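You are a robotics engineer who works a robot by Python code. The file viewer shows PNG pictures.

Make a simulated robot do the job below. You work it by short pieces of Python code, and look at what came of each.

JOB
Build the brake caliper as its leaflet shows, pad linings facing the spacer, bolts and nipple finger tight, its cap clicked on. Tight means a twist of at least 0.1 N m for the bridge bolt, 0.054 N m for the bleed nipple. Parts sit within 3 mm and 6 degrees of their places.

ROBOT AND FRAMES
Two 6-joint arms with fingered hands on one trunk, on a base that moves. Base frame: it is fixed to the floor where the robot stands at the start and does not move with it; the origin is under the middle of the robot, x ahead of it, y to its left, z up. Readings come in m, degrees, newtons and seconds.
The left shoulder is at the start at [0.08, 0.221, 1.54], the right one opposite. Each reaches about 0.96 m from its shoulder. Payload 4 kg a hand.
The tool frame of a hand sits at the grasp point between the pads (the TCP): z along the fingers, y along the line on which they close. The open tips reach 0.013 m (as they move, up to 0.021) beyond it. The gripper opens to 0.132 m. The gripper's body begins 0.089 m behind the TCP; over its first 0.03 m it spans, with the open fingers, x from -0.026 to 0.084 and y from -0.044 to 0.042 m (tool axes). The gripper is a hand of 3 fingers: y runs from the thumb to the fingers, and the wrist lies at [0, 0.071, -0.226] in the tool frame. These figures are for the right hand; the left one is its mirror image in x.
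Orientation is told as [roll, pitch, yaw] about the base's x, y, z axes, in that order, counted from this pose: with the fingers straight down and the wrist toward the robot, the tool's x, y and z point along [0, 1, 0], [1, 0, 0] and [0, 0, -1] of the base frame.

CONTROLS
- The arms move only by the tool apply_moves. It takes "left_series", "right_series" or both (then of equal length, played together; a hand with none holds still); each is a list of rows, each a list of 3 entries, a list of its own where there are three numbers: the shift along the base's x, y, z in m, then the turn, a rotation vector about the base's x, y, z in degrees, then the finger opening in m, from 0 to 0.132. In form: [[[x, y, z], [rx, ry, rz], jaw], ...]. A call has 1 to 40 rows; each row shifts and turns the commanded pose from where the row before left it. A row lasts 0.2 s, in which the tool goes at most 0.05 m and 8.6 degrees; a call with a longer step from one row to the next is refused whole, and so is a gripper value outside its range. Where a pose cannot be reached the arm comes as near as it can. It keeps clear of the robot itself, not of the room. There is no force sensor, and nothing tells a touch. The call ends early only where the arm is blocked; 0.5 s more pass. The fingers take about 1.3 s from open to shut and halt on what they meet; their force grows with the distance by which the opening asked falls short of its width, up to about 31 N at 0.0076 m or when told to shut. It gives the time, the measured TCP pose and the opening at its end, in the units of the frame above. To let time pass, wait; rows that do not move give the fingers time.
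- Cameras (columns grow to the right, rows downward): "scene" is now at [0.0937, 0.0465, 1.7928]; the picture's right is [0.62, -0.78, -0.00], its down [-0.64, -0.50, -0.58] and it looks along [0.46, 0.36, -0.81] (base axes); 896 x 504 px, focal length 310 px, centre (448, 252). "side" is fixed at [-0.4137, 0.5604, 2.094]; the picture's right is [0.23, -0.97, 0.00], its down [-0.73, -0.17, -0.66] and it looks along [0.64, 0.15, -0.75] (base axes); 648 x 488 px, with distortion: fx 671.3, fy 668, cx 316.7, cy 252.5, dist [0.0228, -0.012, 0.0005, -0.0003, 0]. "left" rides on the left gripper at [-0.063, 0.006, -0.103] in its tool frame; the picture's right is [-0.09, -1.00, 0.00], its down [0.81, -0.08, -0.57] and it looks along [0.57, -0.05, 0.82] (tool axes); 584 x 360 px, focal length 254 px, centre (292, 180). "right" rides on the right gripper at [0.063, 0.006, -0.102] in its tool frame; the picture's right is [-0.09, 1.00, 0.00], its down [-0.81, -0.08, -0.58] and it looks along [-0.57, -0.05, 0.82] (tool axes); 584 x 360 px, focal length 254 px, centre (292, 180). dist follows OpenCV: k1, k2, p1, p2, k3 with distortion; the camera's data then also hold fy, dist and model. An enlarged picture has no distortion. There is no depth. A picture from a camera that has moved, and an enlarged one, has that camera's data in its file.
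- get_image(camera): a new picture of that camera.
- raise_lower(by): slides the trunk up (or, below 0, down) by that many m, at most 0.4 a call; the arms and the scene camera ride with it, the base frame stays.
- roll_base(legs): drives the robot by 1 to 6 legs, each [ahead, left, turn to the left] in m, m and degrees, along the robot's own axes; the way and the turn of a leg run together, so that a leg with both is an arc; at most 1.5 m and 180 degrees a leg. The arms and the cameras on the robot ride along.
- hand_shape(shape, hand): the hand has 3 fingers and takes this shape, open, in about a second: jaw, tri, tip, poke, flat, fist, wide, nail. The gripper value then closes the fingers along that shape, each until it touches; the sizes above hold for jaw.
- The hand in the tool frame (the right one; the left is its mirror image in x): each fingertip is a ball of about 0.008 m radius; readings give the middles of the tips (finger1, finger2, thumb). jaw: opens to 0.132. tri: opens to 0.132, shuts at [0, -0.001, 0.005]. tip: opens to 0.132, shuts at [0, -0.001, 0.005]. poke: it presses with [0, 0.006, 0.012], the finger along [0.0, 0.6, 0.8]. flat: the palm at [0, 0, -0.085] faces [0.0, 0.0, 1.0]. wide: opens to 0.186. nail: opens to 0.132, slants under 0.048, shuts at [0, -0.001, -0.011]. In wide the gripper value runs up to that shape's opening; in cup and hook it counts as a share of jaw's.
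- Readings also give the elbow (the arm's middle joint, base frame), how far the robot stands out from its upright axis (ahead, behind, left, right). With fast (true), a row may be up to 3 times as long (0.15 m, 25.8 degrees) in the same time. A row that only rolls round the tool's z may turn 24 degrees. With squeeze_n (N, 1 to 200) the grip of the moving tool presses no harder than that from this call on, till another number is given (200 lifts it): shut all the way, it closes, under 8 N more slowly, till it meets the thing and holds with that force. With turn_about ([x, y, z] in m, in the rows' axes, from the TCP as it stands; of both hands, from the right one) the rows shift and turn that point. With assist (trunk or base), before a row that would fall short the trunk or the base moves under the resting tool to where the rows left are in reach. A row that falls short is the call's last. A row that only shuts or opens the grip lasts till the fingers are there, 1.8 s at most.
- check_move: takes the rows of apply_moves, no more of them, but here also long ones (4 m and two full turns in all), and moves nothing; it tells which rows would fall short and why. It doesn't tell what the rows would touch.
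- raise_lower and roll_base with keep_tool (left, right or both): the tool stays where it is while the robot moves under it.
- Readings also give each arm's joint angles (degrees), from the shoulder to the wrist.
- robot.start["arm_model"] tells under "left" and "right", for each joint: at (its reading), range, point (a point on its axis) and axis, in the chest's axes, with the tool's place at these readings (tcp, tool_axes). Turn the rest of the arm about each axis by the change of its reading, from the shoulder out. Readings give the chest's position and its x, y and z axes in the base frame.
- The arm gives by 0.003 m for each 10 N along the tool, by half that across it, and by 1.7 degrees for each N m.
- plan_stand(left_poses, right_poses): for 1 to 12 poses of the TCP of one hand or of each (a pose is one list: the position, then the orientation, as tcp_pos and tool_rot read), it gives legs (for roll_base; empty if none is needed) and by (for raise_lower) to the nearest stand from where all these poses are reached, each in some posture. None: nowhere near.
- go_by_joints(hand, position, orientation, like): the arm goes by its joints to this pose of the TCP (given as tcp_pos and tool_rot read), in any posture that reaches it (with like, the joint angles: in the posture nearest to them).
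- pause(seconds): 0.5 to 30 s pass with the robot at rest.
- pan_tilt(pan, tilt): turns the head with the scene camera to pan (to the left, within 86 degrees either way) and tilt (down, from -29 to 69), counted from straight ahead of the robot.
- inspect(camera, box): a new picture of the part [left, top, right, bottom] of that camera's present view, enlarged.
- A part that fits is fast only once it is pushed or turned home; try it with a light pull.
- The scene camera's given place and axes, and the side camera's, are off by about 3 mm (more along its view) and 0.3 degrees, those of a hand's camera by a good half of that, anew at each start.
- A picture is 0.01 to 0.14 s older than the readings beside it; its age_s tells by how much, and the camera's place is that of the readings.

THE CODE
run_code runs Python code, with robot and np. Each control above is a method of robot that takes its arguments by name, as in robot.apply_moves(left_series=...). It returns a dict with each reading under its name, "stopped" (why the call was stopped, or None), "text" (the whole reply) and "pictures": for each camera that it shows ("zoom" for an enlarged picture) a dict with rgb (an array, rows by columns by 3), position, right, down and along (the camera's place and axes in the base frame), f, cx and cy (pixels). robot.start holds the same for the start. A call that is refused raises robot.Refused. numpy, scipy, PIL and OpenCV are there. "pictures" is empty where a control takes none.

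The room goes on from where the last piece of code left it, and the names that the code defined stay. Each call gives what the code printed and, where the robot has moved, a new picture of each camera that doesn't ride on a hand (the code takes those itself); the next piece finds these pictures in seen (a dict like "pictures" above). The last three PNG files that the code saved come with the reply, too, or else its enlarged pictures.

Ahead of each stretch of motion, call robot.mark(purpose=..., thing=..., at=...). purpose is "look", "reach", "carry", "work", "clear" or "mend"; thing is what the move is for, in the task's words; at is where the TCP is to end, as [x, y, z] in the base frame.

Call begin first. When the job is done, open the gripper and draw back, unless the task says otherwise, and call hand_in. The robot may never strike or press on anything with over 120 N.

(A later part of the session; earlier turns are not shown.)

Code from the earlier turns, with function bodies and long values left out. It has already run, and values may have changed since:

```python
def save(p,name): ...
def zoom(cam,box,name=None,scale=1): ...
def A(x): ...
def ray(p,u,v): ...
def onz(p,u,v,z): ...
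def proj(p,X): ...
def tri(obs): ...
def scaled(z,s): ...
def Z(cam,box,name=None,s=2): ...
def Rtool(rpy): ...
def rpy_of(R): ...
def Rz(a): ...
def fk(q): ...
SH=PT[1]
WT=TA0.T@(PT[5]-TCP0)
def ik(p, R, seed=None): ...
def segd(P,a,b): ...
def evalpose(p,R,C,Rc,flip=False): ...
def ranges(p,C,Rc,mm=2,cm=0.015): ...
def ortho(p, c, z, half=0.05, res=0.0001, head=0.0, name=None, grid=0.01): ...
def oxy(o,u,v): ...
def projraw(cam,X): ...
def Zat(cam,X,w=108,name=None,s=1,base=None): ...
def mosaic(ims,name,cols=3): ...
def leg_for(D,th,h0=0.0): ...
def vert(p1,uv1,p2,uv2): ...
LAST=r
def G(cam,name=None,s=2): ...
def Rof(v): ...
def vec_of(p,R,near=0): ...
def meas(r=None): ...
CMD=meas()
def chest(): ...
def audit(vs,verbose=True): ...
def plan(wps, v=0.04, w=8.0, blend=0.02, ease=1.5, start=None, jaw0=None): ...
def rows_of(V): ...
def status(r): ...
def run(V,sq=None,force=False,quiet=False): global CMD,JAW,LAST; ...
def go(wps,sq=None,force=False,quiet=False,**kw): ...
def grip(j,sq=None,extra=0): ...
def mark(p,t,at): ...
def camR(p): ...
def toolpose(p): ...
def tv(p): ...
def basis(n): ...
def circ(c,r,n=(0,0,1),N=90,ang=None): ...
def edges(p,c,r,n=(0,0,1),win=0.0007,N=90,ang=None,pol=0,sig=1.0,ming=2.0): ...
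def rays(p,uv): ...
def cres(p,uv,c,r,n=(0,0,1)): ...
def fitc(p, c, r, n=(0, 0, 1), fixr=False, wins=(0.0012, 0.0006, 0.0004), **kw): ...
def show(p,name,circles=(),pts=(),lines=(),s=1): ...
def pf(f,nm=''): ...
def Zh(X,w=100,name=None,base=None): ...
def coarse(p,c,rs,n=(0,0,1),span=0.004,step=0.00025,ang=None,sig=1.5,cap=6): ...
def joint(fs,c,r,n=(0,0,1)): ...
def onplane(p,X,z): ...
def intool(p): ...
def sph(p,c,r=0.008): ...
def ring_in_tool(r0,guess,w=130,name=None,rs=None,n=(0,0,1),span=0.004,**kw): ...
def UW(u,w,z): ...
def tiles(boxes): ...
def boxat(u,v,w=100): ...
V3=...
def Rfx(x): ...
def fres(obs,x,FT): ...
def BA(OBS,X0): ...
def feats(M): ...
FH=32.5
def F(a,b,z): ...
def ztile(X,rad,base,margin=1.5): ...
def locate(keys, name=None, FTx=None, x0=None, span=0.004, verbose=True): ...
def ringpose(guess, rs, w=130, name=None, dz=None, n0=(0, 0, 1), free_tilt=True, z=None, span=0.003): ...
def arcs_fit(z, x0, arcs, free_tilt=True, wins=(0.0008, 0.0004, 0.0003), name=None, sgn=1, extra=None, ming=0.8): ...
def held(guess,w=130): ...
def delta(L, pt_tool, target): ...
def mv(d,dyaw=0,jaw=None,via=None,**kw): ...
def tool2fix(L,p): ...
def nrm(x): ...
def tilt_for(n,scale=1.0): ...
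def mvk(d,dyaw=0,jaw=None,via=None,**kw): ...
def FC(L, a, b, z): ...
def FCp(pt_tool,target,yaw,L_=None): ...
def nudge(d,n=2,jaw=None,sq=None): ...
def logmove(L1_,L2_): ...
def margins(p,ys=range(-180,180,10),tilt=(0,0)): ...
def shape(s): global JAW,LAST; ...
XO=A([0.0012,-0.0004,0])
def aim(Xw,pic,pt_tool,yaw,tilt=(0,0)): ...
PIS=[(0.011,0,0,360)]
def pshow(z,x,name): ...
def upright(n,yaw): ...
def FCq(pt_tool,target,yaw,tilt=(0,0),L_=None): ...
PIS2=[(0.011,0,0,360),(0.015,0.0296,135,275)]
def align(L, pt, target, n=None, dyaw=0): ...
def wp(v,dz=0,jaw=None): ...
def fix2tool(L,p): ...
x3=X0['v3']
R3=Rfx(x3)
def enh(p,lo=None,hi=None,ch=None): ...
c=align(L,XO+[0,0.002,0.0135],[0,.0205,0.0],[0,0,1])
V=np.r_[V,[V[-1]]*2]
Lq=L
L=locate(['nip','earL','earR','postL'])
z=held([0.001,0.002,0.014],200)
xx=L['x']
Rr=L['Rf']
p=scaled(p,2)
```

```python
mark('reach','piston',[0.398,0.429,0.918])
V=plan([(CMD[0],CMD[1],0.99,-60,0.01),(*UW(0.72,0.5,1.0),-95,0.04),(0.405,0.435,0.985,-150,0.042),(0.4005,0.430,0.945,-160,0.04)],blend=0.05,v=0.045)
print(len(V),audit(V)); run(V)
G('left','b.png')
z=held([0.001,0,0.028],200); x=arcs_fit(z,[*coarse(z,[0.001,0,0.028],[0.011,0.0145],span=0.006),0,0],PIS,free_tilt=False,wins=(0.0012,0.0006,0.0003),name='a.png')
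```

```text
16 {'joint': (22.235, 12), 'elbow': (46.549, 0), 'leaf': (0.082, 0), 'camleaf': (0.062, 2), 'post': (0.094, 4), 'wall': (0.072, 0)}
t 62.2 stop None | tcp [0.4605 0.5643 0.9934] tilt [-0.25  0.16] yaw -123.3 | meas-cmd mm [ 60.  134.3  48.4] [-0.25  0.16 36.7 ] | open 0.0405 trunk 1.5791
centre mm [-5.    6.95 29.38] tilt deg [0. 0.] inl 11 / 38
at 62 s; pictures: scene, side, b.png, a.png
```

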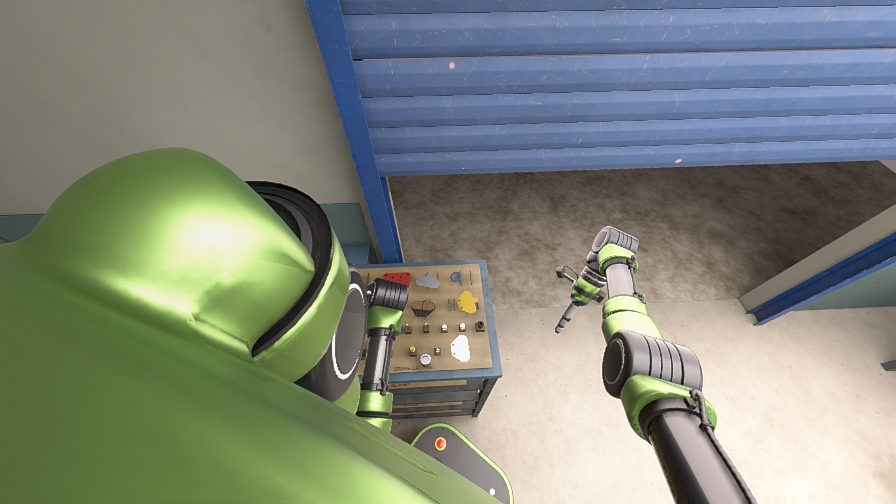

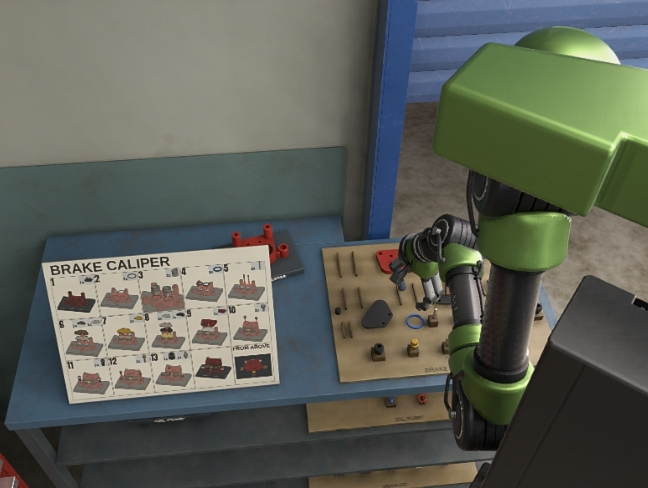

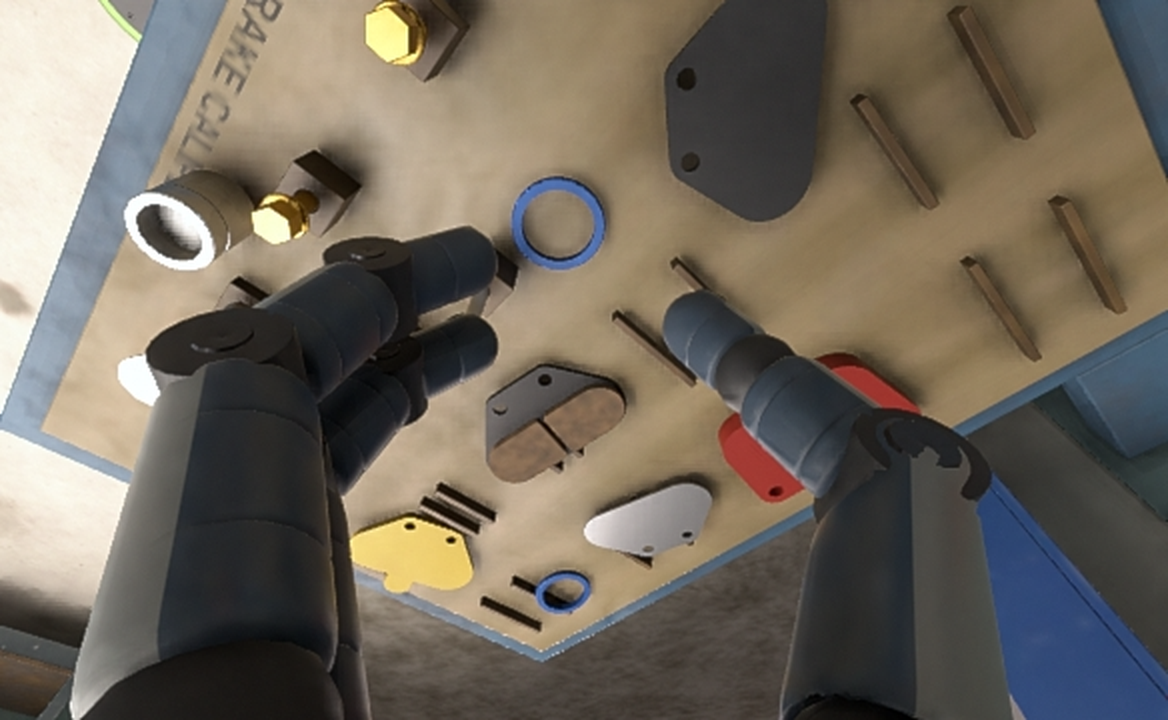

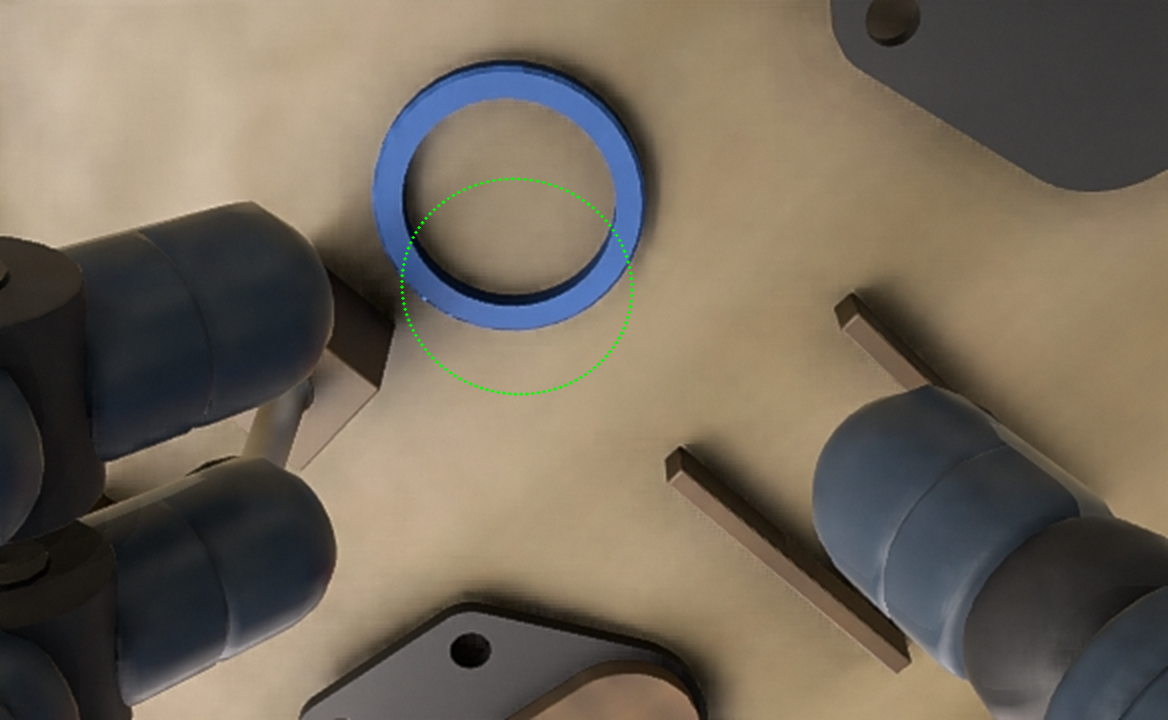

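```python
print(LAST['text']); print(V[8:12])
```

```text
time: 62.2
left_tcp_pos: [0.4605, 0.5643, 0.9934]
left_tool_rot: [0.0, -0.3, -123.3]
left_opening: 0.0405
left_shape: jaw
left_fingertips: [[-0.0121, 0.028, 0.0048], [0.012, 0.0278, 0.0053], [-0.0006, -0.0292, 0.0045]]
left_joint angles: [35.6, -25.9, 0.0, 121.6, -28.3, -67.1, -132.3]
left_elbow: [0.0855, 0.4262, 1.2237]
left hand out of reach, approached as far as the arm can: row 11 (row 11: the arm would meet the robot's body; short by 0.013 m and 2.0 degrees)
right_tcp_pos: [0.6151, 0.0608, 1.0252]
right_tool_rot: [-0.1, 0.1, -22.0]
right_opening: 0.1318
right_shape: jaw
right_fingertips: [[0.0123, 0.0743, 0.0048], [-0.0126, 0.0739, 0.0047], [0.0, -0.0755, 0.0044]]
right_joint angles: [-20.9, 48.7, 0.0, 29.4, 14.7, -115.6, 22.7]
right_elbow: [0.3507, 0.0404, 1.3606]
left joints allow a turn about the tool's z of: [0.0, -70.0]
trunk travel left (down, up): [-0.831, 0.009]
robot x, y, heading: [0.0556, 0.2851, -22.2]
stands out: [0.739, 0.29, 0.485, 0.312]
chest position: [0.056, 0.2824, 1.5791]
chest axes: [[0.9265, -0.3763, -0.002], [0.3763, 0.9265, -0.0007], [0.0021, -0.0001, 1.0]]
head pan, tilt: [38.4, 54.2]
[[   0.4884    0.6288    0.9958    0.        0.     -110.5003    0.0406]
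 [   0.4721    0.5911    0.9937    0.        0.     -118.1813    0.0408]
 [   0.4559    0.5535    0.9916    0.        0.     -125.8623    0.0411]
 [   0.4397    0.5158    0.9895    0.        0.     -133.5432    0.0414]]
at 62 s; pictures: none, as the robot has not moved
```

```python
OFF=A([-0.0017,-0.0009,0.0022,-0.1,-0.05,0])
def resync():
    global CMD
    CMD=(tv(G('left'))+meas())/2-OFF; print('resync',CMD)
resync(); JAW=0.0411
def chk(V):
    out=[]
    t=robot.check_move(left_series=rows_of(V[:40]))['text']
    return 'ok' if t.startswith('every row is in reach') else t.split('\n')[0][:200]
def run(V,sq=None,force=False,quiet=False):
    global CMD,JAW,LAST
    a=audit(V)
    bad=('REACH' in a) or ('Q7FLIP' in a) or a['joint'][0]<0.5 or min(a[k][0] for k in ('leaf','camleaf','post','wall'))<0.008
    if bad and not force: raise RuntimeError(str(a))
    if not force:
        t=chk(V)
        if t!='ok': raise RuntimeError(t)
    for i in range(0,len(V),40):
        kw={} if sq is None else {'squeeze_n':sq}
        r=robot.apply_moves(left_series=rows_of(V[i:i+40]),**kw); LAST=r; CMD=V[i:i+40][-1][:6].copy(); JAW=V[i:i+40][-1][6]
        if r['stopped'] or 'out of reach' in r['text']: print(r['text']); status(r); raise RuntimeError('stopped: '+str(r['stopped']))
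    if not quiet: status(r)
    return r
for nm,p,ys in [('pist2',(0.40,0.43,0.915),(-75,-90,-110,-130,-145)),('boot1',(0.468,0.55,0.885),(-60,-90,-120,-140)),('gp1',(0.388,0.544,0.93),(-50,-70,-90)),('gp2',(0.411,0.474,0.93),(-70,-90,-110)),('sl1',(0.363,0.614,0.92),(-40,-60,-80)),('nip',(0.433,0.405,0.91),(-80,-100,-120)),('pin1',(0.472,0.512,0.94),(-70,-100,-130))]:
    for y in ys:
        V=plan([(0.47,0.52,0.99,y),(p[0],p[1],0.975,y),(*p,y)],v=0.05,blend=0.01); print(nm,y,audit(V)['joint'],chk(V))
```

```text
resync [   0.4623    0.5655    0.9919   -0.1509    0.2261 -123.3717]
pist2 -75 (-0.618, 8) ok
pist2 -90 (7.608, 6) ok
pist2 -110 (19.258, 4) ok
pist2 -130 (24.876, 3) left hand would fall short: row 1, 2, 3, 4, 5 (row 1: the arm would meet the robot's body; short by 0.017 m and 2.0 degrees; another posture of the arm reaches the last pose; with assist the robot loo
pist2 -145 (23.586, 5) left hand would fall short: row 1, 2, 3, 4, 5, 6, 7 (row 1: the arm would meet the robot's body; short by 0.006 m and 3.0 degrees; another posture of the arm reaches the last pose; with assist the rob
boot1 -60 (0.996, 8) ok
boot1 -90 (19.549, 4) ok
boot1 -120 (27.049, 0) left hand would fall short: row 1 (row 1: the arm would meet the robot's body; short by 0.01 m and 1.0 degrees; another posture of the arm reaches the last pose; with assist the robot looks for a plac
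boot1 -140 (26.117, 1) left hand would fall short: row 1, 2, 3 (row 1: the arm would meet the robot's body; short by 0.008 m and 3.0 degrees; another posture of the arm reaches the last pose; with assist the robot looks for
gp1 -50 (-4.772, 9) left hand would fall short: row 10 (row 10: joint 5 at its end (1 is at the shoulder); short by 0.007 m and 6.0 degrees; another posture of the arm reaches the last pose; with assist the robot looks f
gp1 -70 (6.897, 7) left hand would fall short: row 10 (row 10: the arm would meet the robot's body; short by 0.032 m and 0.0 degrees; no clear posture reaches the last pose from here; it does with the base 0.071 m ahead
gp1 -90 (19.314, 4) left hand would fall short: row 6, 7 (row 6: the arm would meet the robot's body; short by 0.024 m and 0.0 degrees; no clear posture reaches the last pose from here; it does with the base 0.071 m ahea
gp2 -70 (3.372, 8) ok
gp2 -90 (15.691, 5) ok
gp2 -110 (26.703, 3) ok
sl1 -40 (-8.475, 10) left hand would fall short: row 10, 11, 15 (row 10: joint 5 at its end (1 is at the shoulder); short by 0.004 m and 7.0 degrees; another posture of the arm reaches the last pose; with assist the robot
sl1 -60 (2.683, 8) left hand would fall short: row 11, 12 (row 11: the arm would meet the robot's body; short by 0.003 m and 0.0 degrees; no clear posture reaches the last pose from here; it does with the base 0.1 m ahe
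sl1 -80 (13.9, 5) left hand would fall short: row 8, 9, 10 (row 8: the arm would meet the robot's body; short by 0.006 m and 0.0 degrees; no clear posture reaches the last pose from here; it does with the base 0.1 m ah
nip -80 (-1.261, 8) left hand would fall short: row 9 (row 9: joint 5 at its end (1 is at the shoulder); short by 0.011 m and 0.0 degrees; another posture of the arm reaches the last pose; with assist the robot looks for
nip -100 (10.237, 5) ok
nip -120 (23.286, 3) left hand would fall short: row 1, 2, 3, 4, 5 (row 1: the arm would meet the robot's body; short by 0.013 m and 1.0 degrees; another posture of the arm reaches the last pose; with assist the robot loo
pin1 -70 (8.151, 6) ok
pin1 -100 (27.184, 0) ok
pin1 -130 (26.693, 0) left hand would fall short: row 1, 2, 3 (row 1: the arm would meet the robot's body; short by 0.012 m and 2.0 degrees; the last pose is in reach with the trunk moved by -0.2 m; with assist the robot l
at 62 s; pictures: scene, side
```

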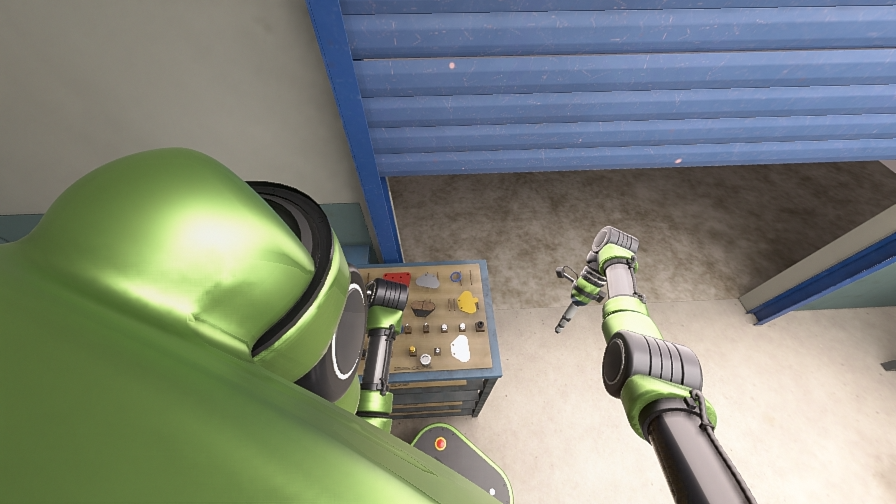

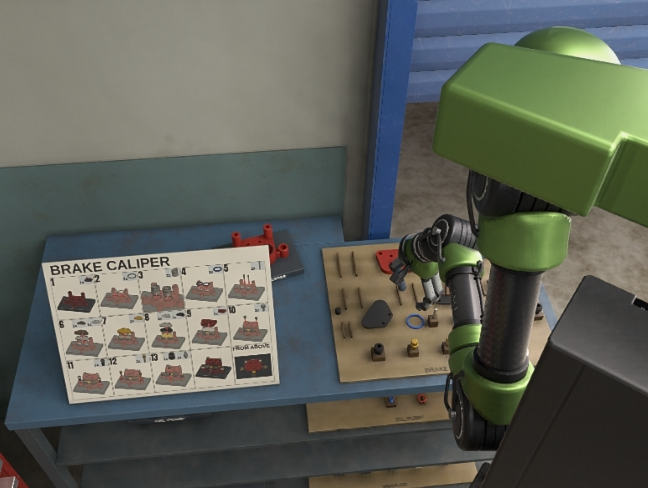

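```python
V=plan([(0.462,0.50,0.99,-118),(0.44,0.44,0.98,-130),(0.4005,0.430,0.965,-150),(0.4005,0.430,0.942,-152,0.04)],blend=0.025,v=0.04)
print(len(V),audit(V),chk(V)); run(V)
G('left','b.png')
z=held([0.001,0,0.026],200); x=arcs_fit(z,[*coarse(z,[0.001,0,0.026],[0.011,0.0145],span=0.006),0,0],PIS,free_tilt=False,wins=(0.0012,0.0006,0.0003),name='a.png')
```

```text
8 {'joint': (25.46, 5), 'elbow': (117.797, 7), 'leaf': (0.243, 0), 'camleaf': (0.23, 0), 'post': (0.22, 0), 'wall': (0.305, 0)} left hand would fall short: row 1, 2, 3, 4, 5, 6, 7, 8 (row 1: the arm would meet the robot's body; short by 0.013 m and 1.0 degrees; another posture of the arm reaches the last pose; with assist the 
Traceback (most recent call last):
  File "code67", line 3, in <module>
    print(len(V),audit(V),chk(V)); run(V)
                                   ~~~^^^
  File "code66", line 18, in run
    if t!='ok': raise RuntimeError(t)
                ^^^^^^^^^^^^^^^^^^^^^
RuntimeError: left hand would fall short: row 1, 2, 3, 4, 5, 6, 7, 8 (row 1: the arm would meet the robot's body; short by 0.013 m and 1.0 degrees; another posture of the arm reaches the last pose; with assist the
at 62 s; pictures: scene, side
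```

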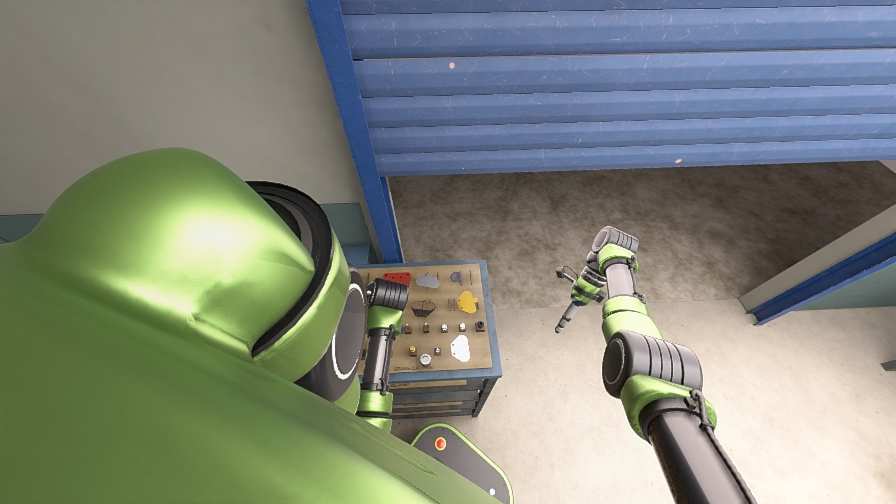

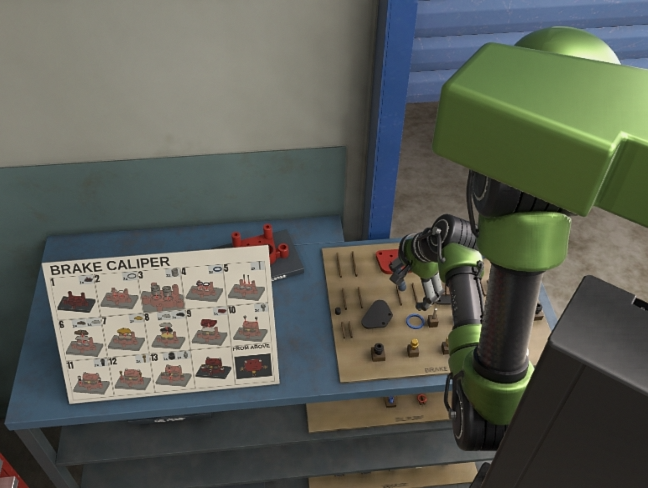

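```python
import re
C,Rc=chest(); Sw=C+Rc@SH
for b in (-50,-35,-20,-10,0,10,20,30,40,55):
    yaw=b-110; R=Rof([0,0,0,0,0,yaw]); dirv=Rz(b)@A([1,0,0])
    def tcp_for(h): W=A([Sw[0],Sw[1],1.17])+dirv*h; return W-R@WT
    V1=plan([(0.55,0.56,0.99,-110),(*tcp_for(0.33),yaw)],v=0.05,w=8.4,blend=0,ease=0)
    hs_=np.arange(0.32,0.09,-0.0125); V2=np.array([np.r_[tcp_for(h),0,0,yaw,JAW] for h in hs_])
    t=chk(np.r_[V1,V2]); m=re.search(r'row (\d+)',t) if t!='ok' else None
    if m:
        i=int(m.group(1))-1-len(V1); e=evalpose(V2[max(i,0)][:3],R,C,Rc); print(b,'h',hs_[max(i,0)].round(3),e[0].round(0),'elbow chest',(Rc.T@(e[3][3]-C)).round(3),t[t.find('('):][:60])
    else: print(b,'ok')
```

```text
-50 ok
-35 ok
-20 ok
-10 ok
0 h 0.22 [  22.  -24.    0.  112.  -39.  -75. -104.] elbow chest [-0.036  0.175 -0.357] (row 12: the arm would meet the robot's body; short by 0.006
10 h 0.207 [  32.  -26.    0.  113.  -39.  -75. -104.] elbow chest [-0.037  0.15  -0.353] (row 13: the arm would meet the robot's body; short by 0.013
20 h 0.207 [  42.  -26.    0.  113.  -39.  -75. -104.] elbow chest [-0.023  0.131 -0.353] (row 15: the arm would meet the robot's body; short by 0.011
30 h 0.207 [  52.  -26.    0.  113.  -39.  -75. -103.] elbow chest [-0.006  0.115 -0.353] (row 16: the arm would meet the robot's body; short by 0.013
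40 h 0.145 [  62.  -36.    0.  118.  -40.  -71. -100.] elbow chest [-0.014  0.053 -0.326] (row 22: the arm would meet the robot's body; short by 0.013
55 ok
at 62 s; pictures: scene, side
```

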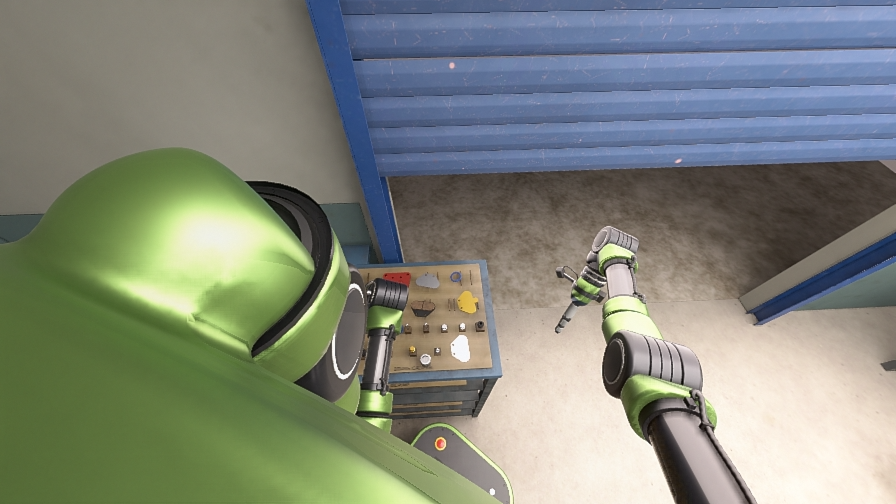

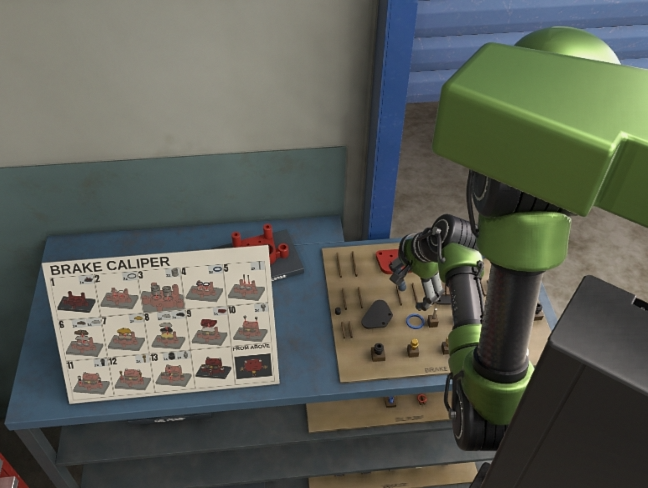

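```python
V=plan([(0.478,0.53,0.99,-119),(0.468,0.445,0.98,-123),(0.4005,0.430,0.965,-148),(0.4005,0.430,0.942,-150,0.04)],blend=0.02,v=0.04)
print(len(V),audit(V),chk(V)); run(V)
G('left','b.png')
z=held([0.001,0,0.026],200); x=arcs_fit(z,[*coarse(z,[0.001,0,0.026],[0.011,0.0145],span=0.006),0,0],PIS,free_tilt=False,wins=(0.0012,0.0006,0.0003),name='a.png')
```

```text
8 {'joint': (26.227, 5), 'elbow': (117.604, 3), 'leaf': (0.245, 0), 'camleaf': (0.231, 0), 'post': (0.214, 0), 'wall': (0.298, 0)} ok
t 64.3 stop None | tcp [0.3989 0.4287 0.9458] tilt [ 0.1  -0.17] yaw -150.0 | meas-cmd mm [-1.6 -1.3  3.8] [ 0.1  -0.17  0.  ] | open 0.0405 trunk 1.5791
centre mm [-0.69  3.87 27.22] tilt deg [0. 0.] inl 79 / 83
at 64 s; pictures: scene, side, b.png, a.png
```

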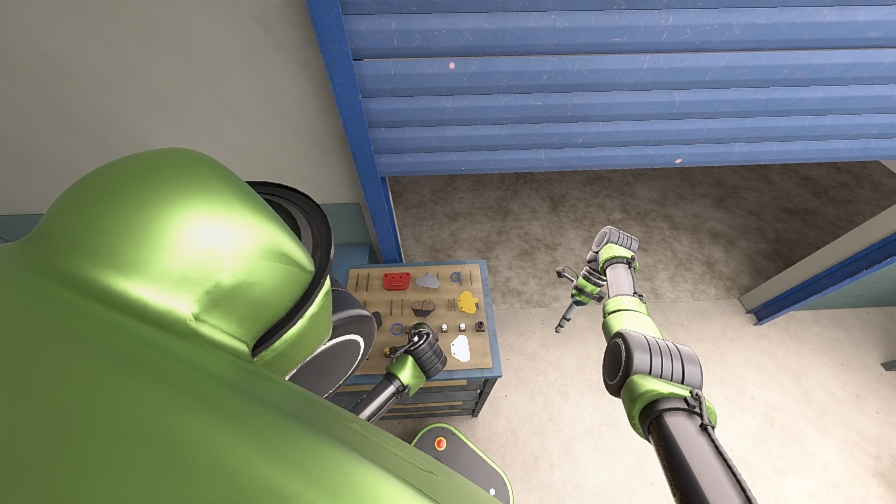

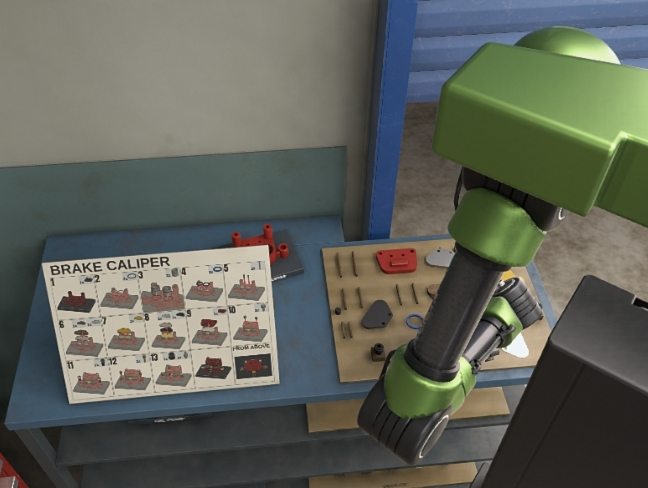

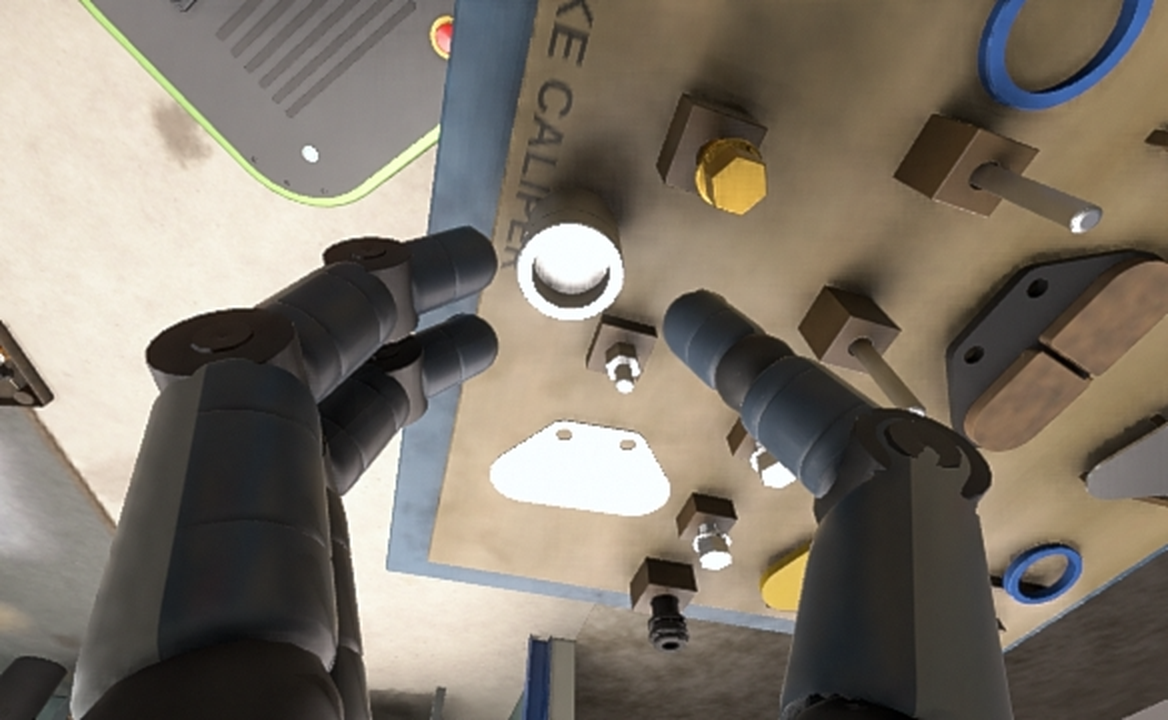

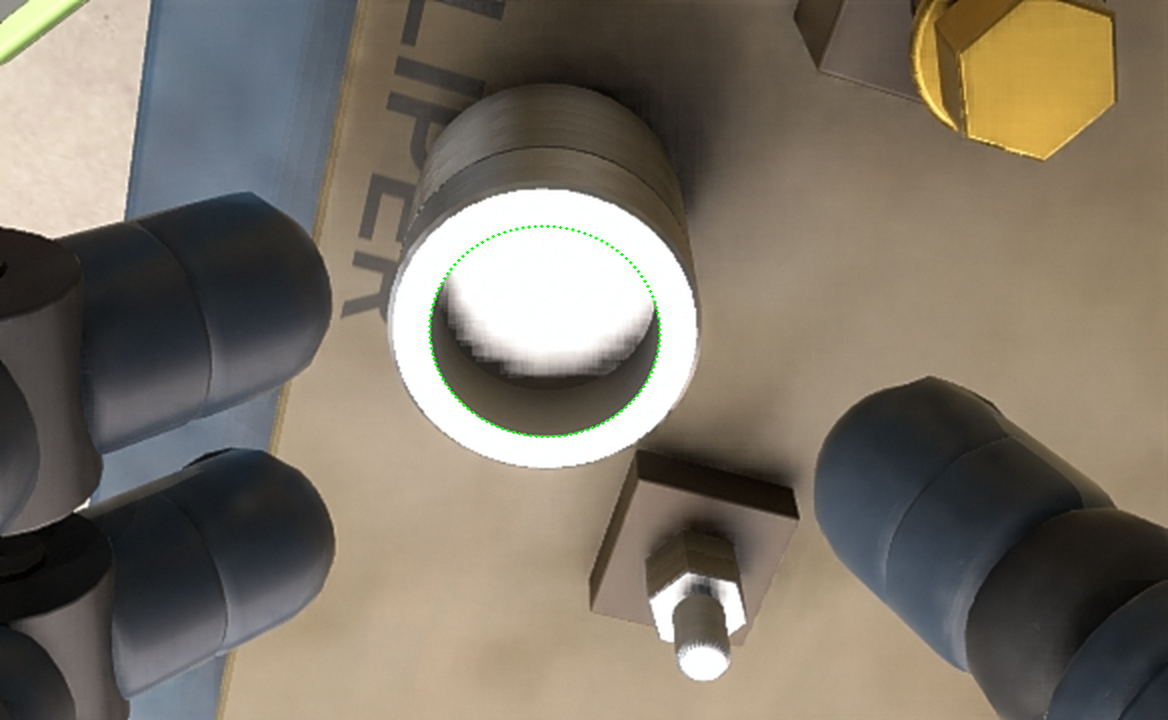

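```python
def tile_all(prefix=None):
    b=G('left'); T=[Z('left',[l,t,l+195,t+120],None,1) for t in (0,120,240) for l in (0,194,389)]; return b,T
VP2=dict(gp2=Z('left',boxat(362,85,100),None,1),nip=Z('left',boxat(311,178,100),None,1),pin1=Z('left',boxat(510,92,130),None,1),pin2=Z('left',boxat(435,178,100),None,1),pist=z)
def descend_grip(dt,sq,v=0.01,half=0.5):
    d=Rof(CMD)@A(dt); tl=CMD[3:5]
    V=plan([(*(CMD[:3]+Rof(CMD)@(A(dt)*[1,1,half])),CMD[5],None,*tl),(*(CMD[:3]+d),CMD[5],None,*tl)],v=v,blend=0.004); V=np.r_[V,[V[-1]],[np.r_[V[-1][:6],0.0]]]
    run(V,sq=sq); print(LAST['left_fingertips'])
descend_grip(x[:3]-A([0.0016,0.002,0.0005]),12)
z=held([0.001,0,0.0015],200); x=arcs_fit(z,[*coarse(z,[0.0015,0.002,0.0005],[0.011,0.0145]),0,0],PIS,name='a.png')
```

```text
t 66.9 stop None | tcp [0.3956 0.4313 0.9177] tilt [-0.04 -0.14] yaw -150.0 | meas-cmd mm [-2.1  0.3  2.4] [-0.04 -0.14 -0.  ] | open 0.0221 trunk 1.5791
[[-0.0117, 0.0181, 0.0039], [0.0124, 0.0196, 0.0049], [0.0003, -0.02, 0.0037]]
centre mm [2.26 2.77 0.27] tilt deg [-0.6  -1.01] inl 87 / 87
at 67 s; pictures: scene, side, a.png
```

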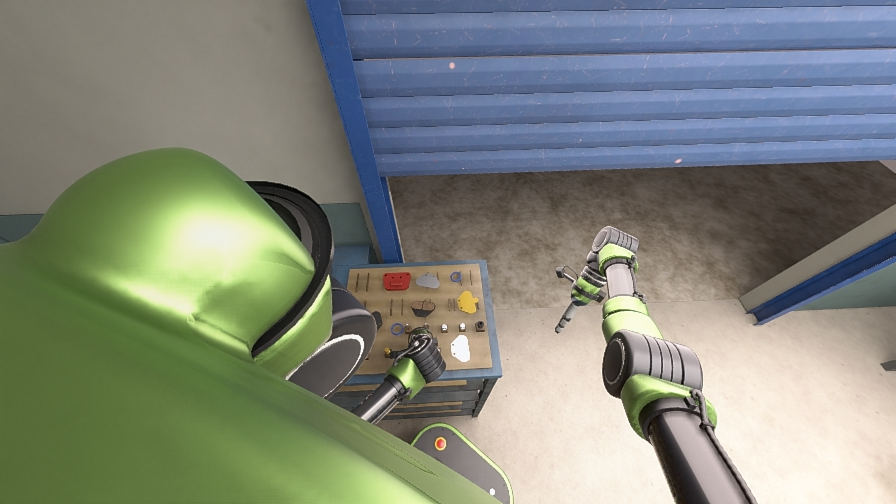

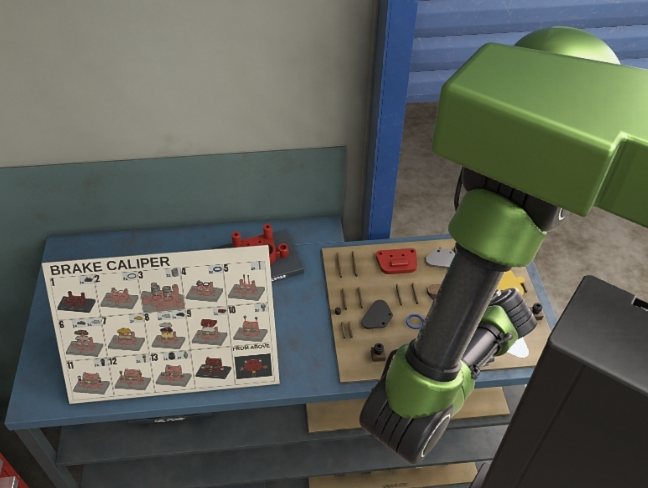

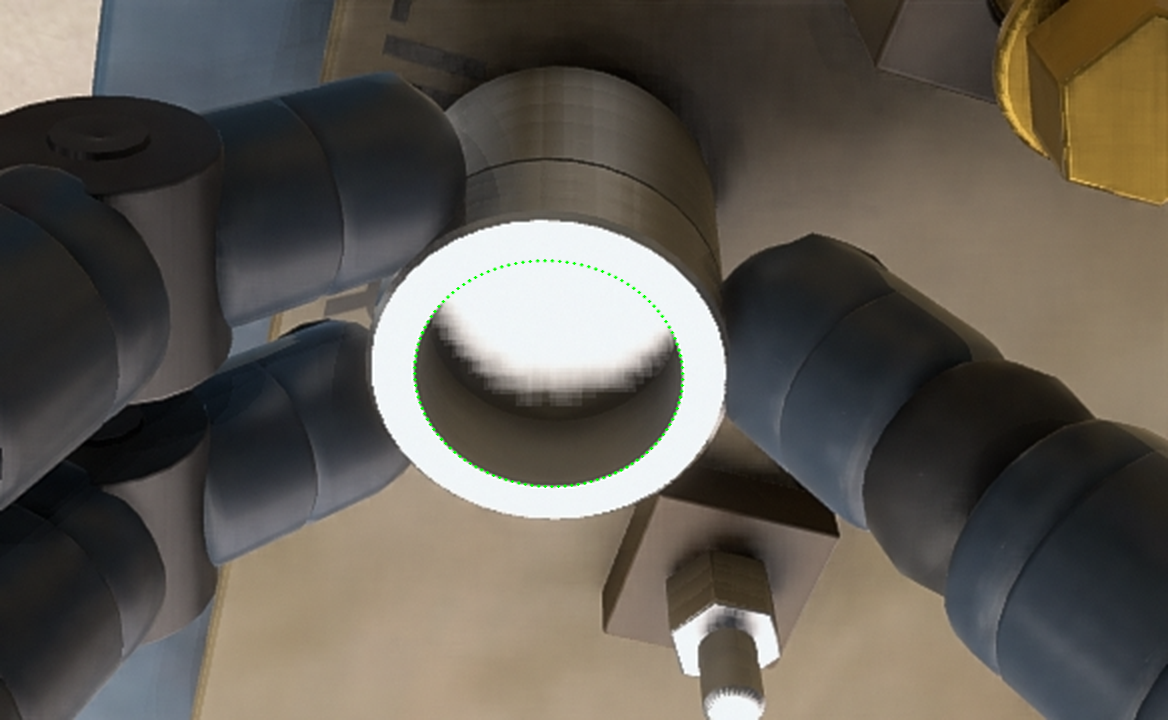

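```python
mark('carry','piston',F(0,-0.0205,0.01))
xp=x; n=nrm(xp); tl=upright(n,-60); bot=xp[:3]+n*0.03
tgt=FCq(bot,[0,-.0205,0.006],-60,tl)
V=plan([(CMD[0],CMD[1],0.99,-147),(0.49,0.45,1.005,-118),(*UW(0.74,0.55,1.005),-70,None,*tl),(tgt[0],tgt[1],0.995,-60,None,*tl),(*tgt,-60,None,*tl)],blend=0.04,v=0.045)
print(len(V),audit(V),chk(V)); run(V)
L=locate(['nip','earL','earR','pinR','postL','postR'])
z=held([0.001,0.002,0.012],200); xp=arcs_fit(z,xp,PIS); xp=arcs_fit(z,xp,PIS2,wins=(0.0006,0.0004,0.0003),name='a.png'); n=nrm(xp); bot=xp[:3]+n*0.03
print(delta(L,bot,[0,-.0205,0])*1e3,'axis',np.degrees((L['R']@n)[:2]))
```

```text
17 {'joint': (22.314, 2), 'elbow': (53.166, 16), 'leaf': (0.093, 13), 'camleaf': (0.077, 14), 'post': (0.078, 13), 'wall': (0.066, 16)} ok
t 71.0 stop None | tcp [0.555  0.9164 0.9648] tilt [-0.57 -1.02] yaw -60.39 | meas-cmd mm [-3.9  1.2  1.2] [-0.    0.01 -0.39] | open 0.0222 trunk 1.5794
fix [ 0.5506  0.931   0.9294 -0.1676 -0.0292 32.2884] 
 tool in fixture mm [ -4.28 -15.51  35.95] [ -0.97  -0.63 -92.65] {'nip': (90, 0.019), 'earL': (90, 0.026), 'earR': (30, 0.035), 'pinR': (7, 0.135), 'postL': (27, 0.042), 'postR': (90, 0.029)}
centre mm [ 2.82  2.7  -0.07] tilt deg [-1.64 -0.8 ] inl 122 / 122
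centre mm [ 2.65  2.71 -0.34] tilt deg [-2.01 -0.76] inl 164 / 167
[ 3.2132 -0.4801 -6.3685] axis [-1.3426 -0.1166]
at 71 s; pictures: scene, side, a.png
```

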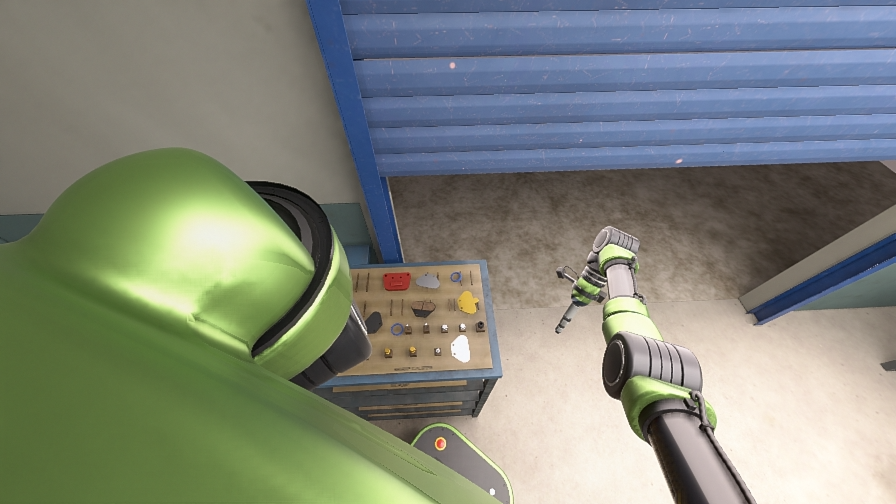

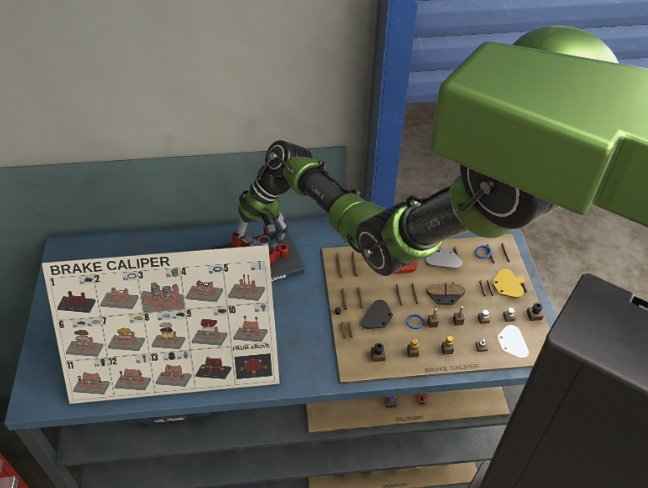

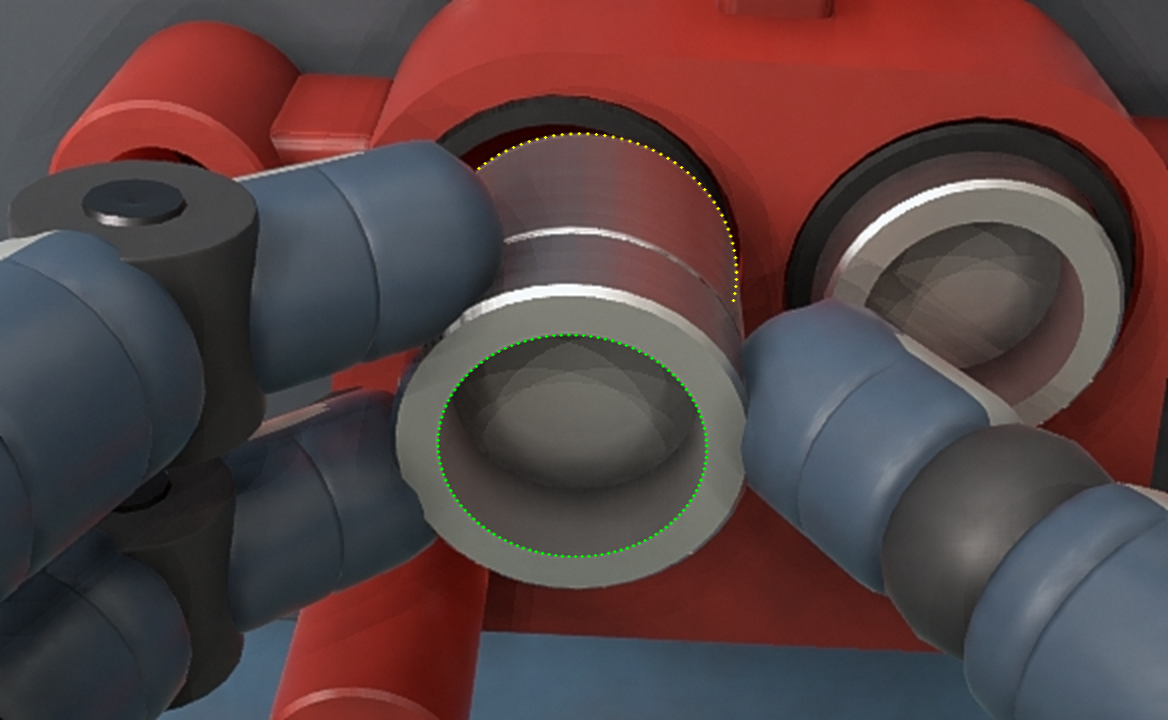

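```python
xm=(xp+A([0.00282,0.0027,-0.00007,np.radians(-1.64),np.radians(-0.8)]))/2; n=nrm(xm); bot=xm[:3]+n*0.03
c=align(L,bot,[0,-.0205,0],n); go([wp(c,0.002)],v=0.003)
Lp=L; L=locate(['nip','earL','earR','postR']); logmove(Lp,L)
e=delta(L,bot,[0,-.0205,0]); print(e*1e3,'axis',np.degrees((L['R']@n)[:2]))
mark('work','piston',F(0,-0.0205,0.02))
c=align(L,bot,[0,-.0205,0])
go([wp(c,0.0012),wp(c,-0.008)],v=0.003,blend=0.001)
Lp=L; L=locate(['nip','earL','earR','postR']); logmove(Lp,L)
z=held([0.001,0.002,0.008],200); xp=arcs_fit(z,xp,PIS); n=nrm(xp); bot=xp[:3]+n*0.03; pshow(z,xp,'a.png')
print('top',tool2fix(L,xp[:3])*1e3,'bottom',tool2fix(L,bot)*1e3)
```

```text
t 72.0 stop None | tcp [0.5588 0.9149 0.9605] tilt [ 0.23 -1.82] yaw -60.29 | meas-cmd mm [-2.7  0.6  1.2] [ 0.09  0.12 -0.28] | open 0.0221 trunk 1.5794
fix [ 0.5512  0.9314  0.9292 -0.2006 -0.1259 32.3304] 
 tool in fixture mm [ -1.64 -18.04  30.91] [ -0.58  -1.57 -92.64] {'nip': (90, 0.027), 'earL': (90, 0.029), 'earR': (35, 0.019), 'postR': (90, 0.023)}
cmd [ 1.68 -2.16 -4.28] actual [ 2.64 -2.52 -5.03] err [ 0.96 -0.36 -0.76]
[-0.8232 -0.28   -1.2212] axis [-0.2206  0.288 ]
t 73.8 stop None | tcp [0.5575 0.9125 0.9534] tilt [ 0.23 -1.82] yaw -60.29 | meas-cmd mm [-3.1 -1.5  3.3] [ 0.09  0.12 -0.28] | open 0.0221 trunk 1.5794
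fix [ 0.5494  0.9315  0.9284 -0.1079 -0.1903 32.4033] 
 tool in fixture mm [ -3.03 -17.96  23.14] [ -0.65  -1.59 -92.63] {'nip': (90, 0.03), 'earL': (90, 0.025), 'postR': (90, 0.024)}
cmd [-0.85  0.21 -9.22] actual [-1.4   0.08 -7.77] err [-0.55 -0.13  1.45]
centre mm [2.69 2.72 0.02] tilt deg [-0.69 -1.05] inl 122 / 122
top [ -0.4682 -20.8048  23.2229] bottom [  0.0289 -20.5776  -6.7721]
at 74 s; pictures: scene, side, a.png
```

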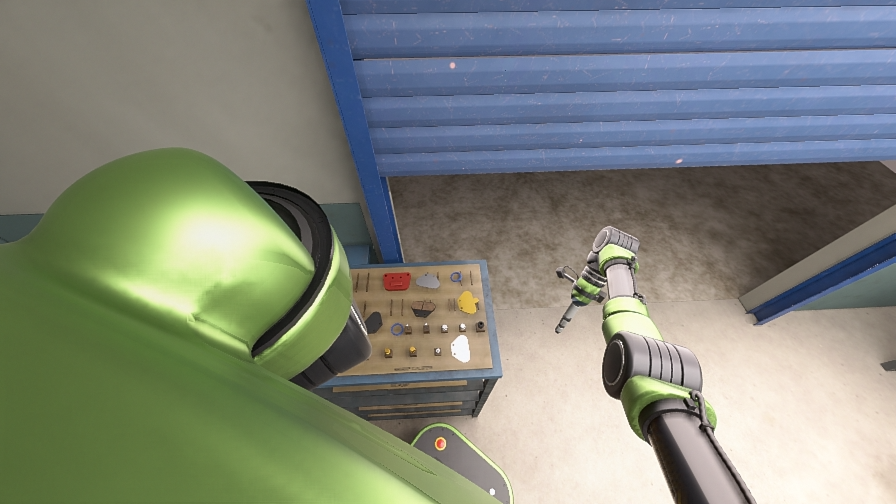

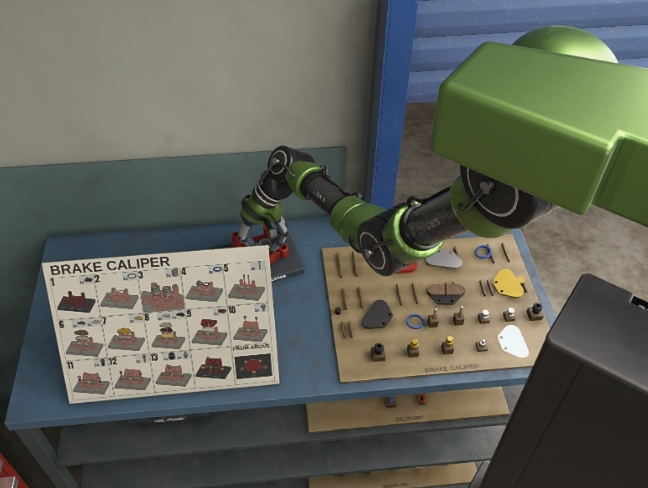

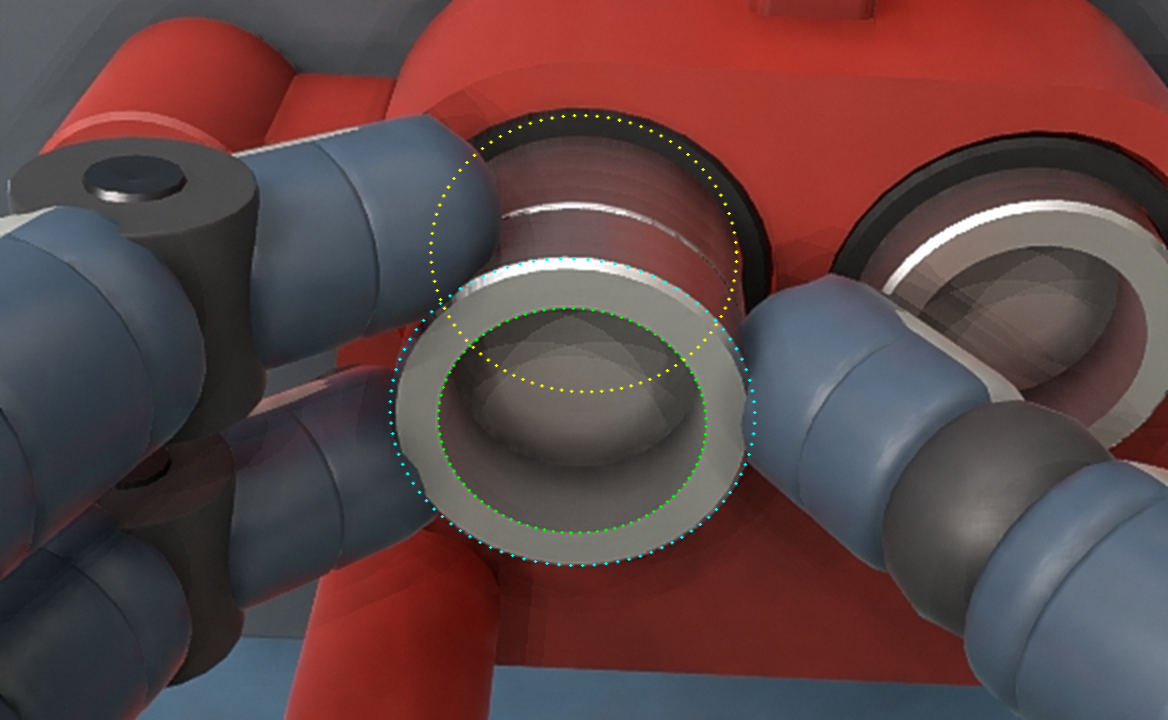

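```python
d=Rz(FH)@A([0.0003,0.0002,-0.0018]); mark('clear','piston',CMD)
run(np.array([np.r_[CMD[:3]+d,CMD[3:],0.0]]*2+[np.r_[CMD[:3]+d,CMD[3:],0.036]]))
L=locate(['nip','earL','earR','postR']); L0=L
z=held([0.001,0.002,0.012],200)
g=fix2tool(L,[0,-.0205,0.0064]); xp=arcs_fit(z,[*coarse(z,g,[0.011,0.0145]),0,0],PIS,wins=(0.001,0.0006,0.0003),name='a.png'); print('top',tool2fix(L,xp[:3])*1e3)
```

```text
t 75.2 stop None | tcp [0.5586 0.9143 0.9521] tilt [ 0.23 -1.82] yaw -60.29 | meas-cmd mm [-2.2 -0.   3.8] [ 0.09  0.12 -0.28] | open 0.0364 trunk 1.5794
fix [ 0.5509  0.9316  0.9291 -0.1839 -0.1344 32.3229] 
 tool in fixture mm [ -2.56 -18.41  22.04] [ -0.62  -1.56 -92.64] {'nip': (90, 0.026), 'earL': (90, 0.029), 'postR': (90, 0.022)}
centre mm [ 2.66  1.77 15.74] tilt deg [-1.63 -0.4 ] inl 122 / 122
top [  0.4387 -20.4735   6.4019]
at 75 s; pictures: scene, side, a.png
```

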